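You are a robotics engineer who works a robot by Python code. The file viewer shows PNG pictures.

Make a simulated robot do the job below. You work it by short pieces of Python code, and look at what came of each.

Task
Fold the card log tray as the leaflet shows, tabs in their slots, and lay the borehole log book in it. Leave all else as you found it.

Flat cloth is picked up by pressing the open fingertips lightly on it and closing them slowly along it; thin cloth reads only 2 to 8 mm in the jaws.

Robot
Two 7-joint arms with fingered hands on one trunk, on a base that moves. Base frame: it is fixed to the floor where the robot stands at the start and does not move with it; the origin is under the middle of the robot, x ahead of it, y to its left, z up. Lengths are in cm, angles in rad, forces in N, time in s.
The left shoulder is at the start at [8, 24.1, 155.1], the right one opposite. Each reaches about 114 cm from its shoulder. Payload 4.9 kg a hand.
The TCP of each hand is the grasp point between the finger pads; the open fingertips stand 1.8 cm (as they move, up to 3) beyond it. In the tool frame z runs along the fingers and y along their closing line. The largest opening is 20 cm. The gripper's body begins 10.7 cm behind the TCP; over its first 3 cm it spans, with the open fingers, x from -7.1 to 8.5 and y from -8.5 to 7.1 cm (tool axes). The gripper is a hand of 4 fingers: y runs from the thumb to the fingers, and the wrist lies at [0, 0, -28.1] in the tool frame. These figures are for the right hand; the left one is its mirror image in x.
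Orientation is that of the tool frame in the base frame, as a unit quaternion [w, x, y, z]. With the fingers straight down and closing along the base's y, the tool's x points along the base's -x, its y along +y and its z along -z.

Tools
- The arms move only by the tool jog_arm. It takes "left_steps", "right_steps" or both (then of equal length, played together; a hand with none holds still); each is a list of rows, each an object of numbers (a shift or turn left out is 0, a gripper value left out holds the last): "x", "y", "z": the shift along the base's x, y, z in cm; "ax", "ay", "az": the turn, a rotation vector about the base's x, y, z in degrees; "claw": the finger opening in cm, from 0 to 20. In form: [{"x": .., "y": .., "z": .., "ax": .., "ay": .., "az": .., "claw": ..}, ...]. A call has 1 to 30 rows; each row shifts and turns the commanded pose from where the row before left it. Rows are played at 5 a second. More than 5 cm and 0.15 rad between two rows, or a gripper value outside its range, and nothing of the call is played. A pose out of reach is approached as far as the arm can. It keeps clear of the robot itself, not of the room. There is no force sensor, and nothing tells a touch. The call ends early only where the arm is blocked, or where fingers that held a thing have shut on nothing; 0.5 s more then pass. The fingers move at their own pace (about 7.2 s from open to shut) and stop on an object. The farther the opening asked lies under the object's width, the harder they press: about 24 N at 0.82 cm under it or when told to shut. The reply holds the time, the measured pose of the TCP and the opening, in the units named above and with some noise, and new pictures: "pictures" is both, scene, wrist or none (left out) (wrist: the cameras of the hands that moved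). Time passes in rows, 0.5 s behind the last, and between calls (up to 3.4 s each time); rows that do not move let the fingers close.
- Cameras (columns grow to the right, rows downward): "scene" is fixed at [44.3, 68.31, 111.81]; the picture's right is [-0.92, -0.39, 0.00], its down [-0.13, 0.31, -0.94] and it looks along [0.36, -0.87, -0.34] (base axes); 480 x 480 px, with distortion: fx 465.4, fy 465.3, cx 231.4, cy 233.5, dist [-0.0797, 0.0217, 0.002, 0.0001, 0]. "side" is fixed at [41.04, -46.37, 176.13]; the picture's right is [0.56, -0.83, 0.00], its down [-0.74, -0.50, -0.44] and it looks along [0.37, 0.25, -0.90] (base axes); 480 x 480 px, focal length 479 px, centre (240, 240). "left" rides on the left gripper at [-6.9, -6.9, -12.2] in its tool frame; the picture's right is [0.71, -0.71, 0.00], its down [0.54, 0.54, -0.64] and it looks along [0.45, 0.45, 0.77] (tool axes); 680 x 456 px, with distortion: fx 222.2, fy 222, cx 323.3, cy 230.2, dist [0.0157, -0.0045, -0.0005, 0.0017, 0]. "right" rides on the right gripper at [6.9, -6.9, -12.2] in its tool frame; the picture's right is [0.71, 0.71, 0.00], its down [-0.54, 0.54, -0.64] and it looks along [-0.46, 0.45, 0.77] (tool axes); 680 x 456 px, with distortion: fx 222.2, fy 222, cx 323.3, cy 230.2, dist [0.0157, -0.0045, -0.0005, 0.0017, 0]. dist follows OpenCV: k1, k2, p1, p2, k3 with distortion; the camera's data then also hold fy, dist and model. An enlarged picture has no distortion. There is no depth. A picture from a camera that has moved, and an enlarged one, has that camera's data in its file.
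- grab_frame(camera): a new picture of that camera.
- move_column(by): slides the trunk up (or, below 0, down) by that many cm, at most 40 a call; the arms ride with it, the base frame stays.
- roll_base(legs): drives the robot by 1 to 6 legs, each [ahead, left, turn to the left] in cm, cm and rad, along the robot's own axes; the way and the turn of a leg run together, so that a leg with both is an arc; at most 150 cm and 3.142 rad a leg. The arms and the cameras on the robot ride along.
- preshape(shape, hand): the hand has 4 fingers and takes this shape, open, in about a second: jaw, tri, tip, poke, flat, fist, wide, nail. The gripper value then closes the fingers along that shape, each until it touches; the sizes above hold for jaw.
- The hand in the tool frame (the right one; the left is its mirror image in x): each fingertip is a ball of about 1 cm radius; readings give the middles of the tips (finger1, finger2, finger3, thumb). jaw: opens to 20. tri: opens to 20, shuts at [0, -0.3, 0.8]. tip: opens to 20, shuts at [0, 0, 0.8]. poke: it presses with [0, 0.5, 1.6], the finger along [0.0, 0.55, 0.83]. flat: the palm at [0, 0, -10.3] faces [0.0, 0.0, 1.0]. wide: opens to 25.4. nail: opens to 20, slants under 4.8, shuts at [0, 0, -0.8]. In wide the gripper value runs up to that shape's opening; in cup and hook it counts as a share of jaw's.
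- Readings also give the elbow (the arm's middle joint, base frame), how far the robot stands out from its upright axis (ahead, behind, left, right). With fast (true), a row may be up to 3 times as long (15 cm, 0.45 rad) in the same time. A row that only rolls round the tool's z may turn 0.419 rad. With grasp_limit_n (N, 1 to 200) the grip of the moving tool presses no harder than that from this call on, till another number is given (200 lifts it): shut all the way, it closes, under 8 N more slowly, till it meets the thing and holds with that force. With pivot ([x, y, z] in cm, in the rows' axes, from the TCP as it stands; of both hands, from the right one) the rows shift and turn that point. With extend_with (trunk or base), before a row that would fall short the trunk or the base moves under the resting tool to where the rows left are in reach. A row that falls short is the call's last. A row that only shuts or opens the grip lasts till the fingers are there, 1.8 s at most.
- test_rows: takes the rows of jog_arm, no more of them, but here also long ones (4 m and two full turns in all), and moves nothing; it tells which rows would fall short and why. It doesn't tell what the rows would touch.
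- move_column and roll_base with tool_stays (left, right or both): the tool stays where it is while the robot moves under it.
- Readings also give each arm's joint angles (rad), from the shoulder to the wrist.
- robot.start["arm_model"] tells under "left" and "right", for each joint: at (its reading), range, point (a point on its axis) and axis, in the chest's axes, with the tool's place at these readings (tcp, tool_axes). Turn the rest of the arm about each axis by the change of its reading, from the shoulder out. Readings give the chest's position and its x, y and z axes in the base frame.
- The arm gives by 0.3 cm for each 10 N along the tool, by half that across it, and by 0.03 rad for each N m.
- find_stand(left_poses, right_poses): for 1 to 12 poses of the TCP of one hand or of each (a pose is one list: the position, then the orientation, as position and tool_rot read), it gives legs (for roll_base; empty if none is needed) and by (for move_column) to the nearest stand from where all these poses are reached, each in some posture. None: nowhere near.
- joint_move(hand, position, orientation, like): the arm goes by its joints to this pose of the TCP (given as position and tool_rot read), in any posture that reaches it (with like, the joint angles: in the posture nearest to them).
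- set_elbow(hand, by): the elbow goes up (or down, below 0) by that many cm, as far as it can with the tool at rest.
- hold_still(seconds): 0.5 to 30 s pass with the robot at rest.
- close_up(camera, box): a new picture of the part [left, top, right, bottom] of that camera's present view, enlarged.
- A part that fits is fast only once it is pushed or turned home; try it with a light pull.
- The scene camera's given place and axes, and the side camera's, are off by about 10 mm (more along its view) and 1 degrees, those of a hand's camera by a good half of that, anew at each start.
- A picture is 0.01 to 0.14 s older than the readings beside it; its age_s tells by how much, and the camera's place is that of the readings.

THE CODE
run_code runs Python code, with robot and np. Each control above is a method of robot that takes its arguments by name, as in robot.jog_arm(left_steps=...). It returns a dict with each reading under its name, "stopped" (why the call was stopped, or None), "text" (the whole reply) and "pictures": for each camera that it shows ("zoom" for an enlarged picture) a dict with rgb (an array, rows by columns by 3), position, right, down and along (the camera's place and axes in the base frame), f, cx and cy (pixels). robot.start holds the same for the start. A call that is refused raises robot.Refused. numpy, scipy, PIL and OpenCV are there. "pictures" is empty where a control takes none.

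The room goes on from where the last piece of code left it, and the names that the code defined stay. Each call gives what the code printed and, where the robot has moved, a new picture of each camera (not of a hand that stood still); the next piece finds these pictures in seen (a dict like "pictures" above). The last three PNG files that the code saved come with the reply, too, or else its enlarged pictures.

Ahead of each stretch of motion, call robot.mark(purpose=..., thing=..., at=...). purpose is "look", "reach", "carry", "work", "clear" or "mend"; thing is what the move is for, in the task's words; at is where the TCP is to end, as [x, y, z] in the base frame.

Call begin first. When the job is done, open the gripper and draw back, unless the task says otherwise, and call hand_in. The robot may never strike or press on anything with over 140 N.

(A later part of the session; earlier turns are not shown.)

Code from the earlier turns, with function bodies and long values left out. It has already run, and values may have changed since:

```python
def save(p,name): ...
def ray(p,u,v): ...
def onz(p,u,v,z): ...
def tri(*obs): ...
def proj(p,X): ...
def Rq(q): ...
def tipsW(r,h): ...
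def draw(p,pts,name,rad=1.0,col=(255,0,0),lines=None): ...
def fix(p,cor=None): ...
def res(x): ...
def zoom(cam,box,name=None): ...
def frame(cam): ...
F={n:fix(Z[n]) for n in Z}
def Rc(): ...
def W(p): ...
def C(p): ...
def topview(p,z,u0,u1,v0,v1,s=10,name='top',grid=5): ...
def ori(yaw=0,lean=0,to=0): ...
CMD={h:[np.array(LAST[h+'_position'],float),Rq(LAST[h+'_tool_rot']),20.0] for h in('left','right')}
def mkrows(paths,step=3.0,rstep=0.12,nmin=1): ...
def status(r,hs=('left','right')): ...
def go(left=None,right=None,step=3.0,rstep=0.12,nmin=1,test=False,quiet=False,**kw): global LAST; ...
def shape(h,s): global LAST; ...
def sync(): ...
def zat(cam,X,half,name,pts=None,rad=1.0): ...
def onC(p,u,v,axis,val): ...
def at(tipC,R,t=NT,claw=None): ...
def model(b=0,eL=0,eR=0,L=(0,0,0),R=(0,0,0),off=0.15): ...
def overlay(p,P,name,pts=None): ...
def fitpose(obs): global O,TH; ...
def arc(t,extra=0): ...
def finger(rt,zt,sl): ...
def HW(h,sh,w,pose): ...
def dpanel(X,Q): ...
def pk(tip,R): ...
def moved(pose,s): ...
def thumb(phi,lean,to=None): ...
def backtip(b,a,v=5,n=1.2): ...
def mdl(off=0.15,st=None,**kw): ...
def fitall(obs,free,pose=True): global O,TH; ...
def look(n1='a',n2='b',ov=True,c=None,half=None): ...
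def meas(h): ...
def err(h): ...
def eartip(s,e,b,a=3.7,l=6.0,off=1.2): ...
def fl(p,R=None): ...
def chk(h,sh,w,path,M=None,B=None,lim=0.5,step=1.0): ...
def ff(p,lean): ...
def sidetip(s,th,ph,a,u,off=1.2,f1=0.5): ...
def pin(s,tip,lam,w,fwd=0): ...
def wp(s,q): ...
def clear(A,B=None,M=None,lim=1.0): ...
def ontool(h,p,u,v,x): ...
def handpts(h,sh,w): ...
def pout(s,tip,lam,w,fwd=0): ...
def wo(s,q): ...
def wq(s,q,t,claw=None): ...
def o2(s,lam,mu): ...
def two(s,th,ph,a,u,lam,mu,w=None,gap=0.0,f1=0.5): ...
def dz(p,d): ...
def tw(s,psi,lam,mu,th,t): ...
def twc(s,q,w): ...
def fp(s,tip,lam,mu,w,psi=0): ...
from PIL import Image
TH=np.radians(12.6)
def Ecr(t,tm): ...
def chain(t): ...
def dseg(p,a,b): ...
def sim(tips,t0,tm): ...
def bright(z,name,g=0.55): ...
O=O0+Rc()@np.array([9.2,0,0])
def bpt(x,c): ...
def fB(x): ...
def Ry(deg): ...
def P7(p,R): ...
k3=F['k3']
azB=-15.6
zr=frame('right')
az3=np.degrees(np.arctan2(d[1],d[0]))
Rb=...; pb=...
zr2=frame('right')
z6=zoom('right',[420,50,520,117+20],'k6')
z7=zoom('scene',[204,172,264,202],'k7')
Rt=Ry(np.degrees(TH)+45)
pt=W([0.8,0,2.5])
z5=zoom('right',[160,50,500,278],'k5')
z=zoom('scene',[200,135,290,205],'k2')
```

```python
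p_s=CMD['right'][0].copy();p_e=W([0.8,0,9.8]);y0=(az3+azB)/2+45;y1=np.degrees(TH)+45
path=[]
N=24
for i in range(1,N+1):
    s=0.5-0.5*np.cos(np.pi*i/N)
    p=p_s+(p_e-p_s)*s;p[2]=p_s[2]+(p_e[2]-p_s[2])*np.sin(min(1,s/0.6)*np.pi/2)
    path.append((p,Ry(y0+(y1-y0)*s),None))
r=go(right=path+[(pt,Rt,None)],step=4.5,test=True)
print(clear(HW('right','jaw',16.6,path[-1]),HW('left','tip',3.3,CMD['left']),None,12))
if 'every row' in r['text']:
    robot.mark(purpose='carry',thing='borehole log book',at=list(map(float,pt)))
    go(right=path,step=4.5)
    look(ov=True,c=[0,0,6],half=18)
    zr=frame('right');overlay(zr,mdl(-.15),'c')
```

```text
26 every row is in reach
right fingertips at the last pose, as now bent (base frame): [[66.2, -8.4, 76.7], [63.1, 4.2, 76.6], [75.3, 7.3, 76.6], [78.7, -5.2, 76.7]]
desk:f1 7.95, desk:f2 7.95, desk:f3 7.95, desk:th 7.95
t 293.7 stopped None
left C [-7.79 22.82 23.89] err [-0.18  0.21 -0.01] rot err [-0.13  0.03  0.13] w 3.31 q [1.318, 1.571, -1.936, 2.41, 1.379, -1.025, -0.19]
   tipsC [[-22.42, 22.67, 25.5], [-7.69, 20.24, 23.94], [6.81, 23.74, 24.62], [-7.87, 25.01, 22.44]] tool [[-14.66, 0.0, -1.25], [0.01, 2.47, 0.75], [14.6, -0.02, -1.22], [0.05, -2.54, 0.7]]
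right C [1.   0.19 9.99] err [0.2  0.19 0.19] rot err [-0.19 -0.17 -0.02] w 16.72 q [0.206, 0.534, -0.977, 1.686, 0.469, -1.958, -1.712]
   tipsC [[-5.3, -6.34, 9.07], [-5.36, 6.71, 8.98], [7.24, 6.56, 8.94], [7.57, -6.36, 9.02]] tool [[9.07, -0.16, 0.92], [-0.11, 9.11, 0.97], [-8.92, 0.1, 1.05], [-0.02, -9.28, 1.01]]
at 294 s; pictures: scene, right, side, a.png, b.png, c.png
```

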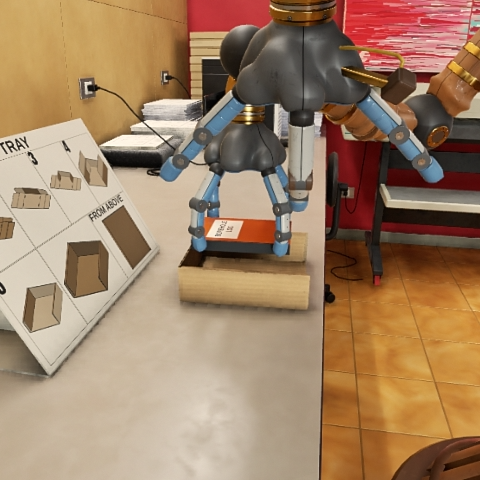

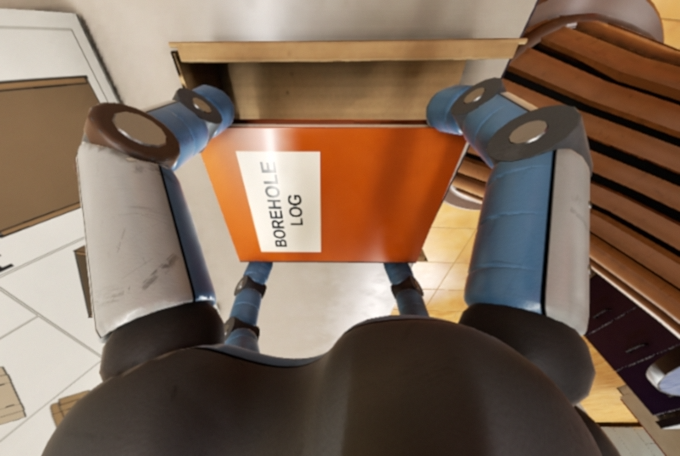

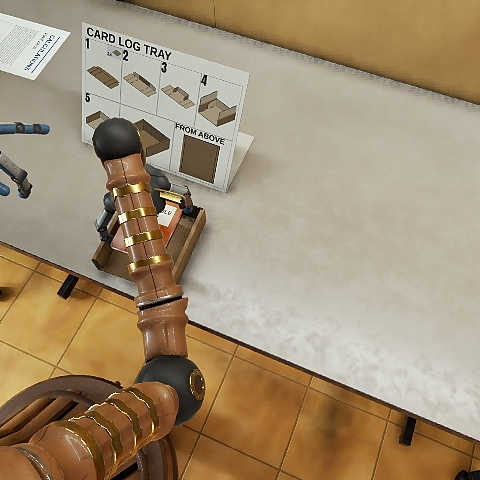

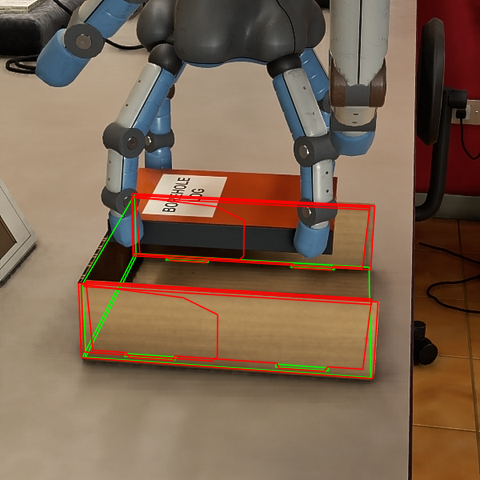

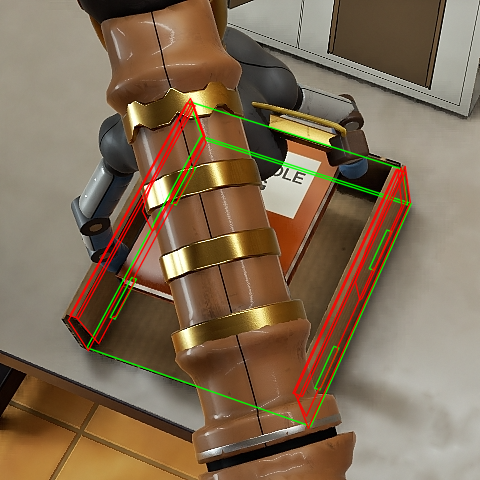

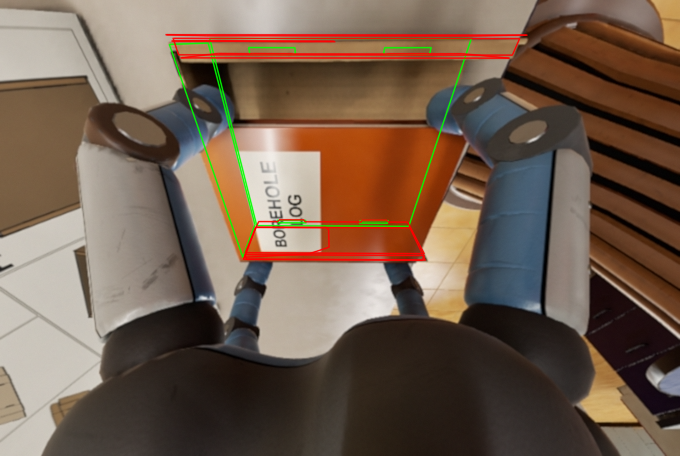

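```python
Rt=Ry(y1+0.4);pt=W([0.6,0,2.4])
robot.mark(purpose='carry',thing='borehole log book',at=list(map(float,pt)))
go(right=[(W([0.6,0,6.2]),Rt,None),(W([0.6,0,4.4]),Rt,None)],step=[1.0,.45])
look(ov=False,c=[0,0,5],half=16)
z5=zoom('right',[150,20,550,288],'k5');Image.fromarray(z5['rgb']).save('k5.png')
```

```text
t 295.7 stopped None
left C [-7.79 22.82 23.89] err [-0.18  0.21 -0.01] rot err [-0.13  0.03  0.13] w 3.31 q [1.318, 1.573, -1.934, 2.41, 1.381, -1.025, -0.19]
   tipsC [[-22.42, 22.67, 25.5], [-7.69, 20.24, 23.94], [6.81, 23.74, 24.62], [-7.87, 25.01, 22.44]] tool [[-14.66, 0.0, -1.25], [0.01, 2.47, 0.75], [14.6, -0.02, -1.22], [0.05, -2.54, 0.7]]
right C [0.76 0.07 4.28] err [ 0.16  0.07 -0.12] rot err [-0.28  0.16  0.05] w 16.72 q [0.234, 0.499, -1.031, 1.607, 0.438, -1.852, -1.745]
   tipsC [[-5.49, -6.51, 3.41], [-5.66, 6.54, 3.3], [6.94, 6.5, 3.18], [7.39, -6.43, 3.28]] tool [[9.07, -0.16, 0.92], [-0.11, 9.11, 0.97], [-8.92, 0.1, 1.05], [-0.02, -9.28, 1.01]]
at 296 s; pictures: scene, right, side, a.png, b.png, k5.png
```

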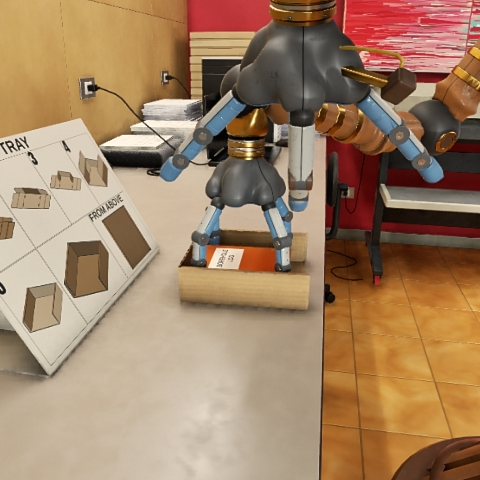

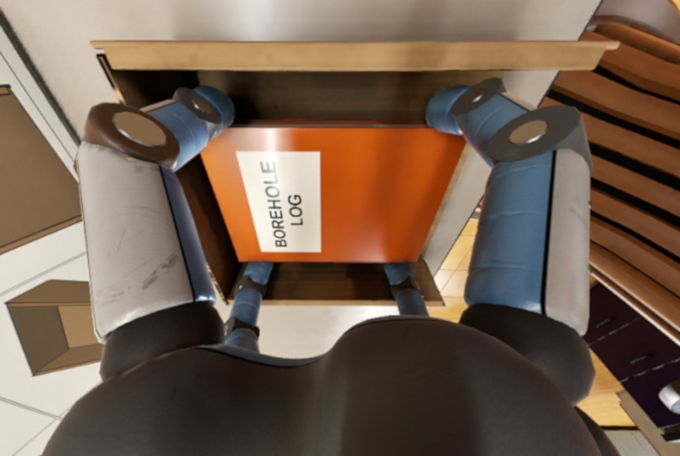

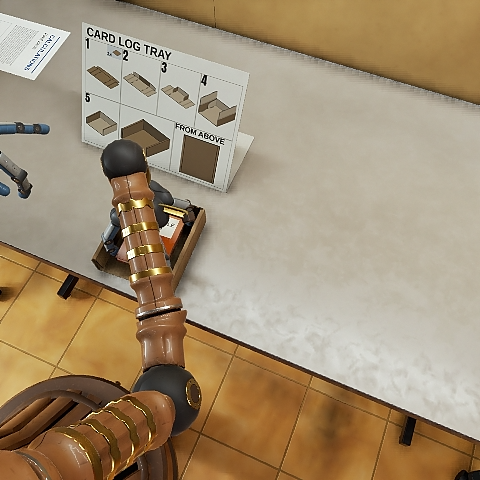

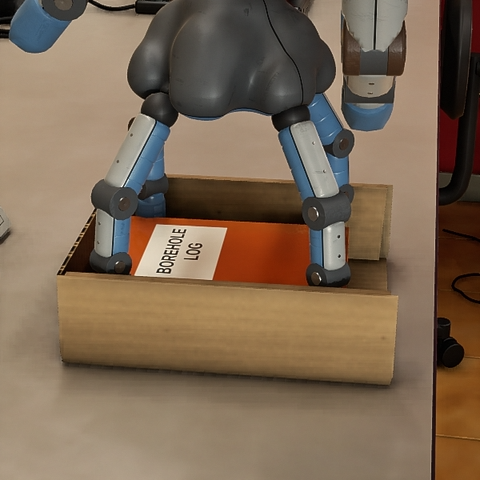

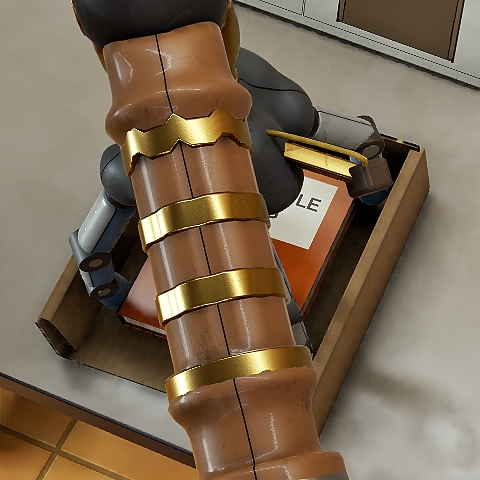

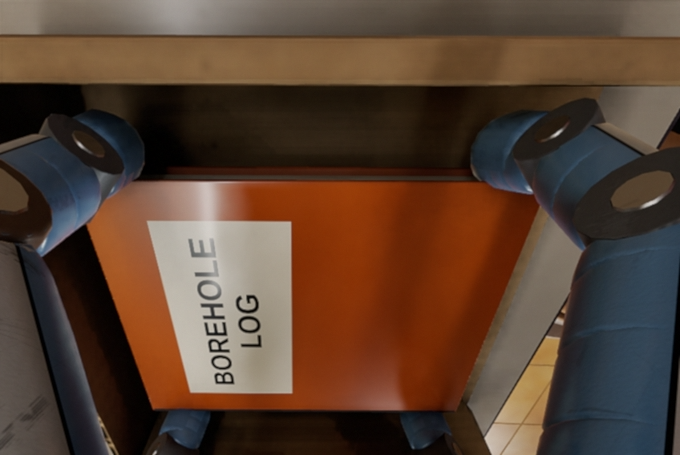

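```python
pt=W([0.6,0,2.55])
robot.mark(purpose='carry',thing='borehole log book',at=list(map(float,pt)))
r=go(right=[(W([0.6,0,3.0]),Rt,None),(pt,Rt,None)],step=[.5,.23])
ez=r['right_position'][2]-pt[2];print(ez)
if abs(ez)<0.3:
    robot.mark(purpose='clear',thing='borehole log book',at=list(map(float,W([0.6,0,10]))))
    go(right=[(None,None,17.9),None],nmin=[1,1])
look(ov=False,c=[0,0,4],half=16)
z5=zoom('right',[150,20,550,288],'k5');Image.fromarray(z5['rgb']).save('k5.png')
```

```text
t 297.0 stopped None
left C [-7.79 22.82 23.89] err [-0.18  0.21 -0.01] rot err [-0.13  0.03  0.13] w 3.31 q [1.318, 1.573, -1.934, 2.41, 1.382, -1.025, -0.19]
   tipsC [[-22.42, 22.67, 25.5], [-7.69, 20.24, 23.94], [6.81, 23.74, 24.62], [-7.87, 25.01, 22.44]] tool [[-14.66, 0.0, -1.25], [0.01, 2.47, 0.75], [14.6, -0.02, -1.22], [0.05, -2.54, 0.7]]
right C [0.6  0.01 2.6 ] err [0.   0.01 0.05] rot err [-0.25  0.05  0.05] w 16.72 q [0.237, 0.487, -1.038, 1.576, 0.424, -1.813, -1.756]
   tipsC [[-5.65, -6.57, 1.71], [-5.82, 6.48, 1.61], [6.79, 6.43, 1.52], [7.23, -6.49, 1.61]] tool [[9.07, -0.16, 0.92], [-0.11, 9.11, 0.97], [-8.92, 0.1, 1.05], [-0.02, -9.28, 1.01]]
0.04999999999999716
t 298.7 stopped None
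left C [-7.8  22.82 23.89] err [-0.19  0.21 -0.01] rot err [-0.13  0.03  0.13] w 3.31 q [1.318, 1.573, -1.934, 2.41, 1.382, -1.025, -0.19]
   tipsC [[-22.43, 22.67, 25.5], [-7.7, 20.24, 23.94], [6.8, 23.75, 24.62], [-7.88, 25.02, 22.44]] tool [[-14.66, 0.0, -1.25], [0.01, 2.47, 0.75], [14.6, -0.02, -1.22], [0.05, -2.54, 0.7]]
right C [ 0.63 -0.04  2.63] err [ 0.03 -0.04  0.08] rot err [-0.22 -0.06  0.05] w 17.79 q [0.237, 0.487, -1.038, 1.576, 0.424, -1.813, -1.758]
   tipsC [[-6.31, -7.09, 1.86], [-6.4, 6.9, 1.79], [7.53, 7.0, 1.76], [7.7, -6.96, 1.86]] tool [[9.89, 0.0, 0.79], [-0.01, 9.88, 0.81], [-9.86, 0.02, 0.85], [-0.03, -9.89, 0.8]]
at 299 s; pictures: scene, right, side, a.png, b.png, k5.png
```

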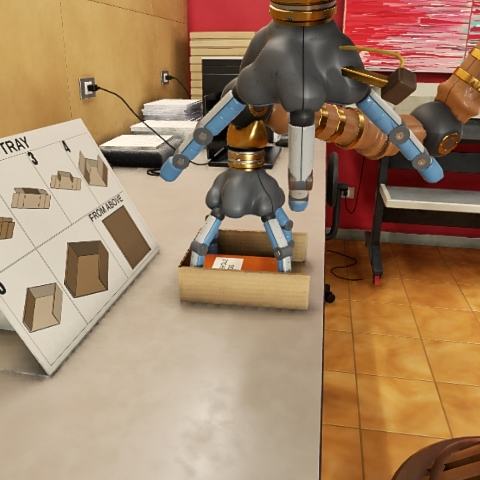

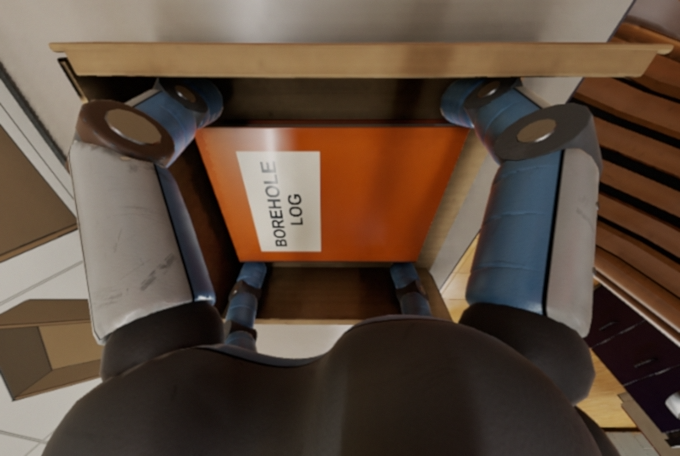

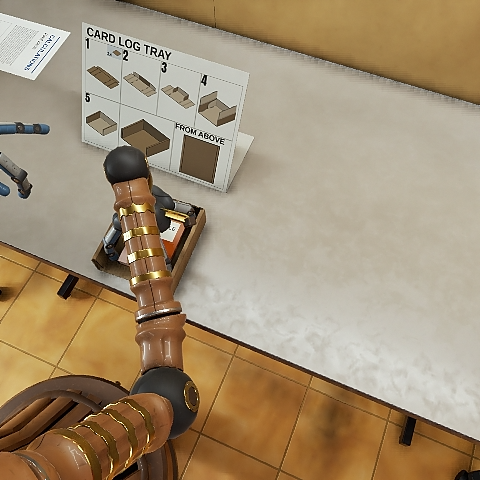

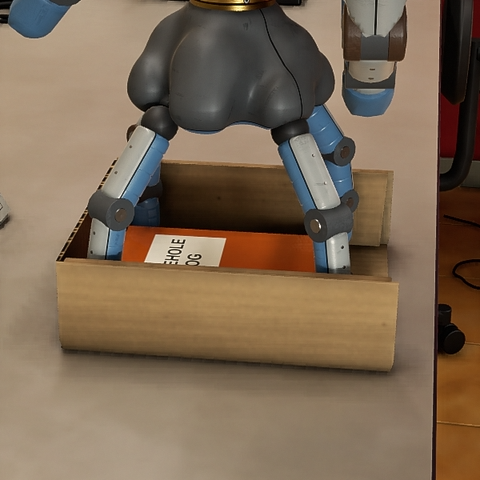

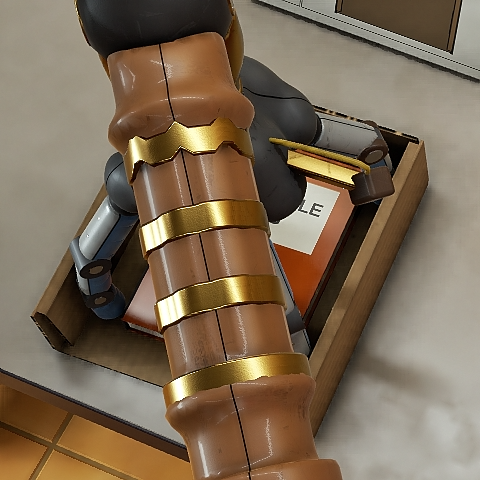

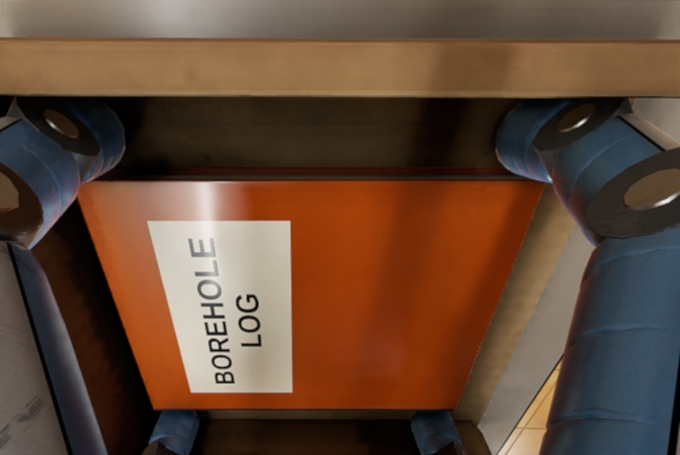

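```python
pe=np.array([66,-42,90.]);Re=Ry(35)
path=[(W([0.6,0,5.0]),Rt,None),(W([0.6,0,9.6]),Rt,None)]
path2=[(W([-0.5,-4,11.2]),Ry(y1-2),None),(pe,Re,20.0)]
r=go(right=path+path2,test=True)
if 'every row' in r['text']:
    robot.mark(purpose='clear',thing='borehole log book',at=list(map(float,pe)))
    go(right=path,step=[.65,1.0],quiet=True)
    go(right=path2,left=[None,(None,None,10.0)],step=[2.2,3.5])
    look(ov=False,c=[0,0,2],half=15)
    z=zat('left',W([0,0,2]),13,'c')
    for n in 'abc': Image.fromarray(F[n]['rgb']).save(n+'.png')
```

```text
18 every row is in reach
right fingertips at the last pose, as now bent (base frame): [[57.9, -47.6, 89.3], [60.4, -33.8, 89.2], [74.1, -36.2, 89.3], [71.7, -50.0, 89.3]]
t 304.7 stopped None
left C [-7.76 22.66 23.9 ] err [-0.15  0.06  0.  ] rot err [-0.13  0.03  0.13] w 10.14 q [1.321, 1.573, -1.934, 2.41, 1.384, -1.025, -0.195]
   tipsC [[-22.38, 22.52, 25.51], [-7.57, 16.72, 24.96], [6.84, 23.59, 24.63], [-7.95, 28.07, 21.24]] tool [[-14.66, 0.0, -1.25], [-0.06, 5.98, 0.83], [14.6, -0.02, -1.22], [0.08, -5.97, 0.85]]
right C [-13.8  -38.8   15.13] err [0.11 0.16 0.16] rot err [-0.22 -0.24 -0.09] w 19.79 q [1.351, 1.033, -1.693, 2.039, 1.031, -1.705, -1.499]
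   tipsC [[-24.16, -42.72, 14.26], [-17.64, -28.5, 14.32], [-3.53, -34.94, 14.38], [-9.89, -49.06, 14.32]] tool [[11.08, 0.01, 0.84], [-0.05, 11.0, 0.75], [-10.97, -0.01, 0.78], [-0.02, -10.97, 0.87]]
at 305 s; pictures: scene, right, left, side, a.png, b.png, c.png
```

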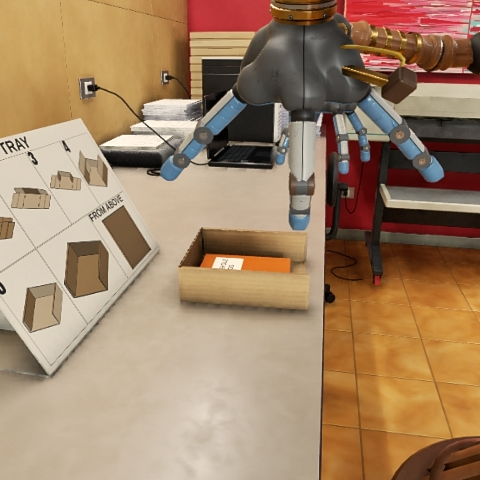

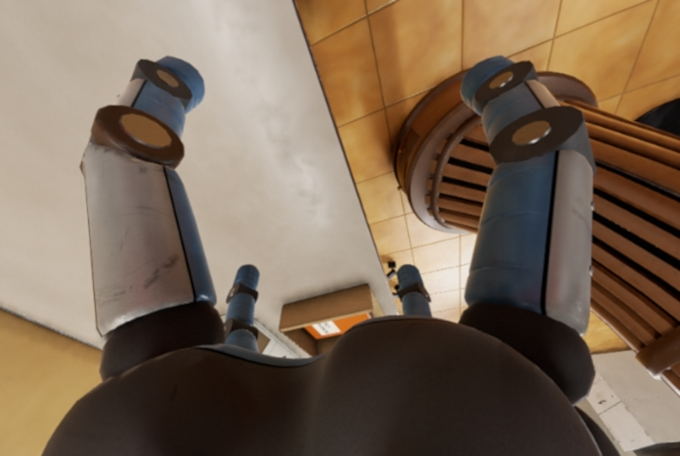

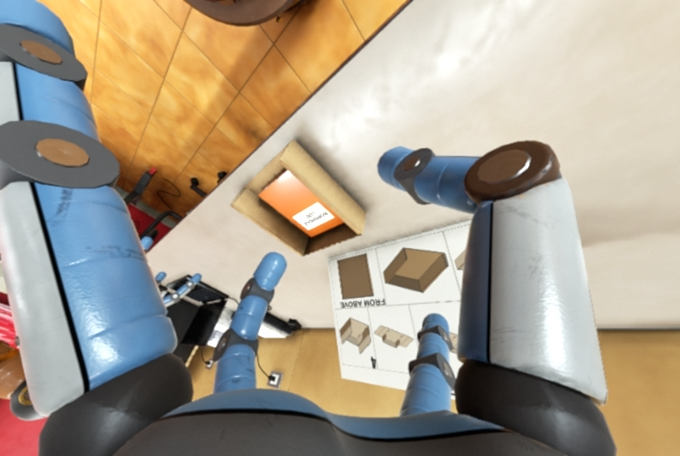

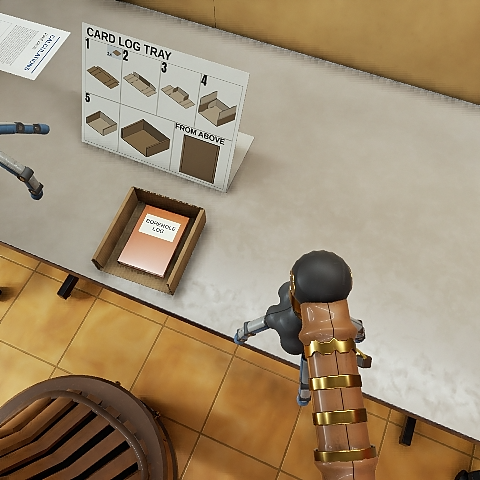

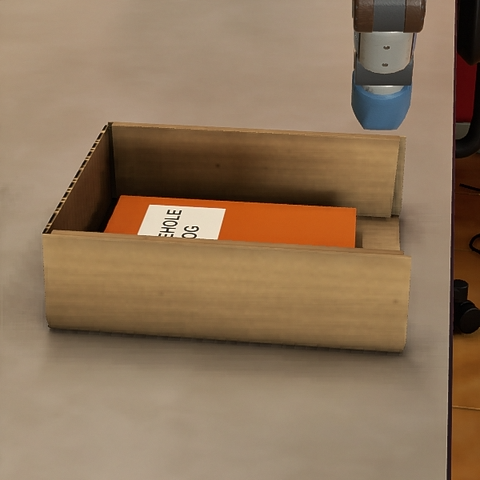

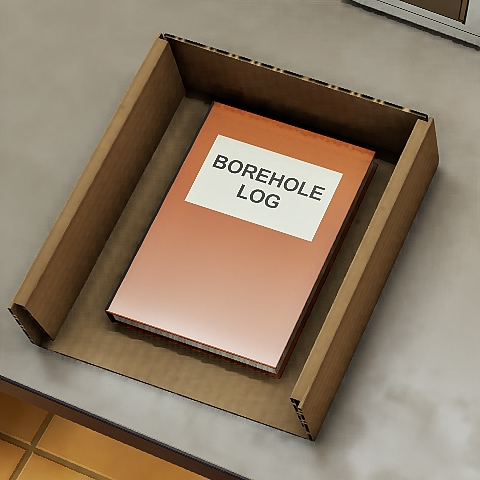

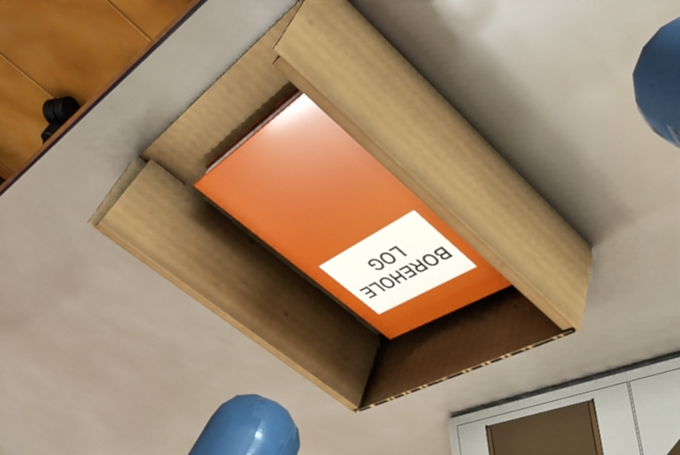

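```python
z=zat('side',W([0,8.5,1]),9,'a');bright(z,'a',0.6)
z=zat('left',W([-6,-8.5,0.5]),5,'b');bright(z,'b',0.6)
z=zoom('side',[75,15,260,200],'c');Image.fromarray(z['rgb']).save('c.png')
```

```text
at 305 s; pictures: a.png, b.png, c.png
```

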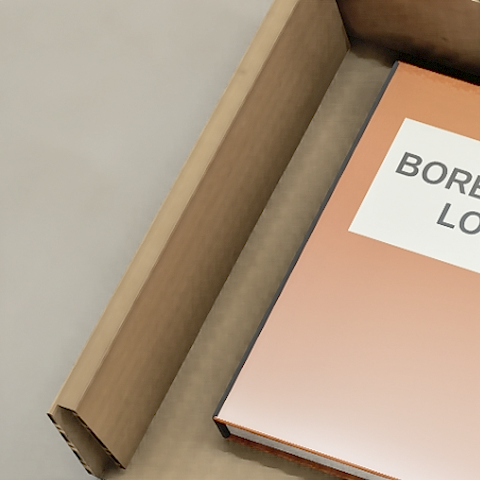

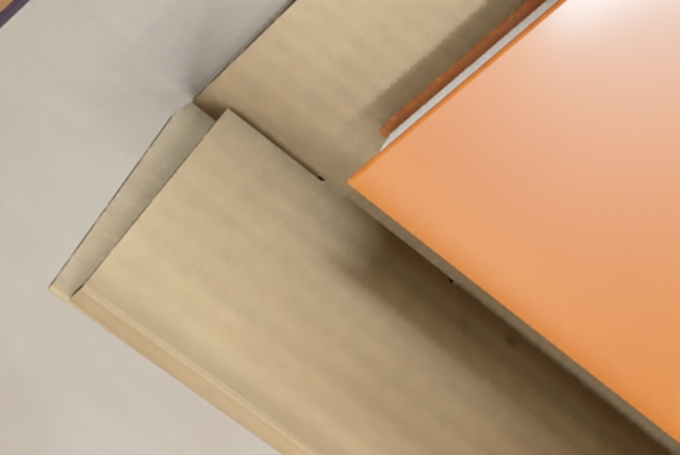

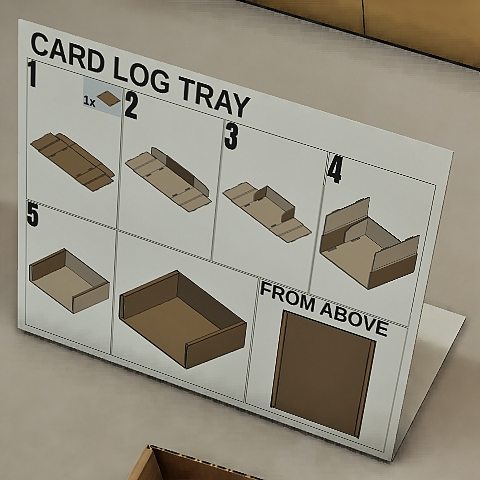

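Request:
hand_in()

```text
Handed in.
```

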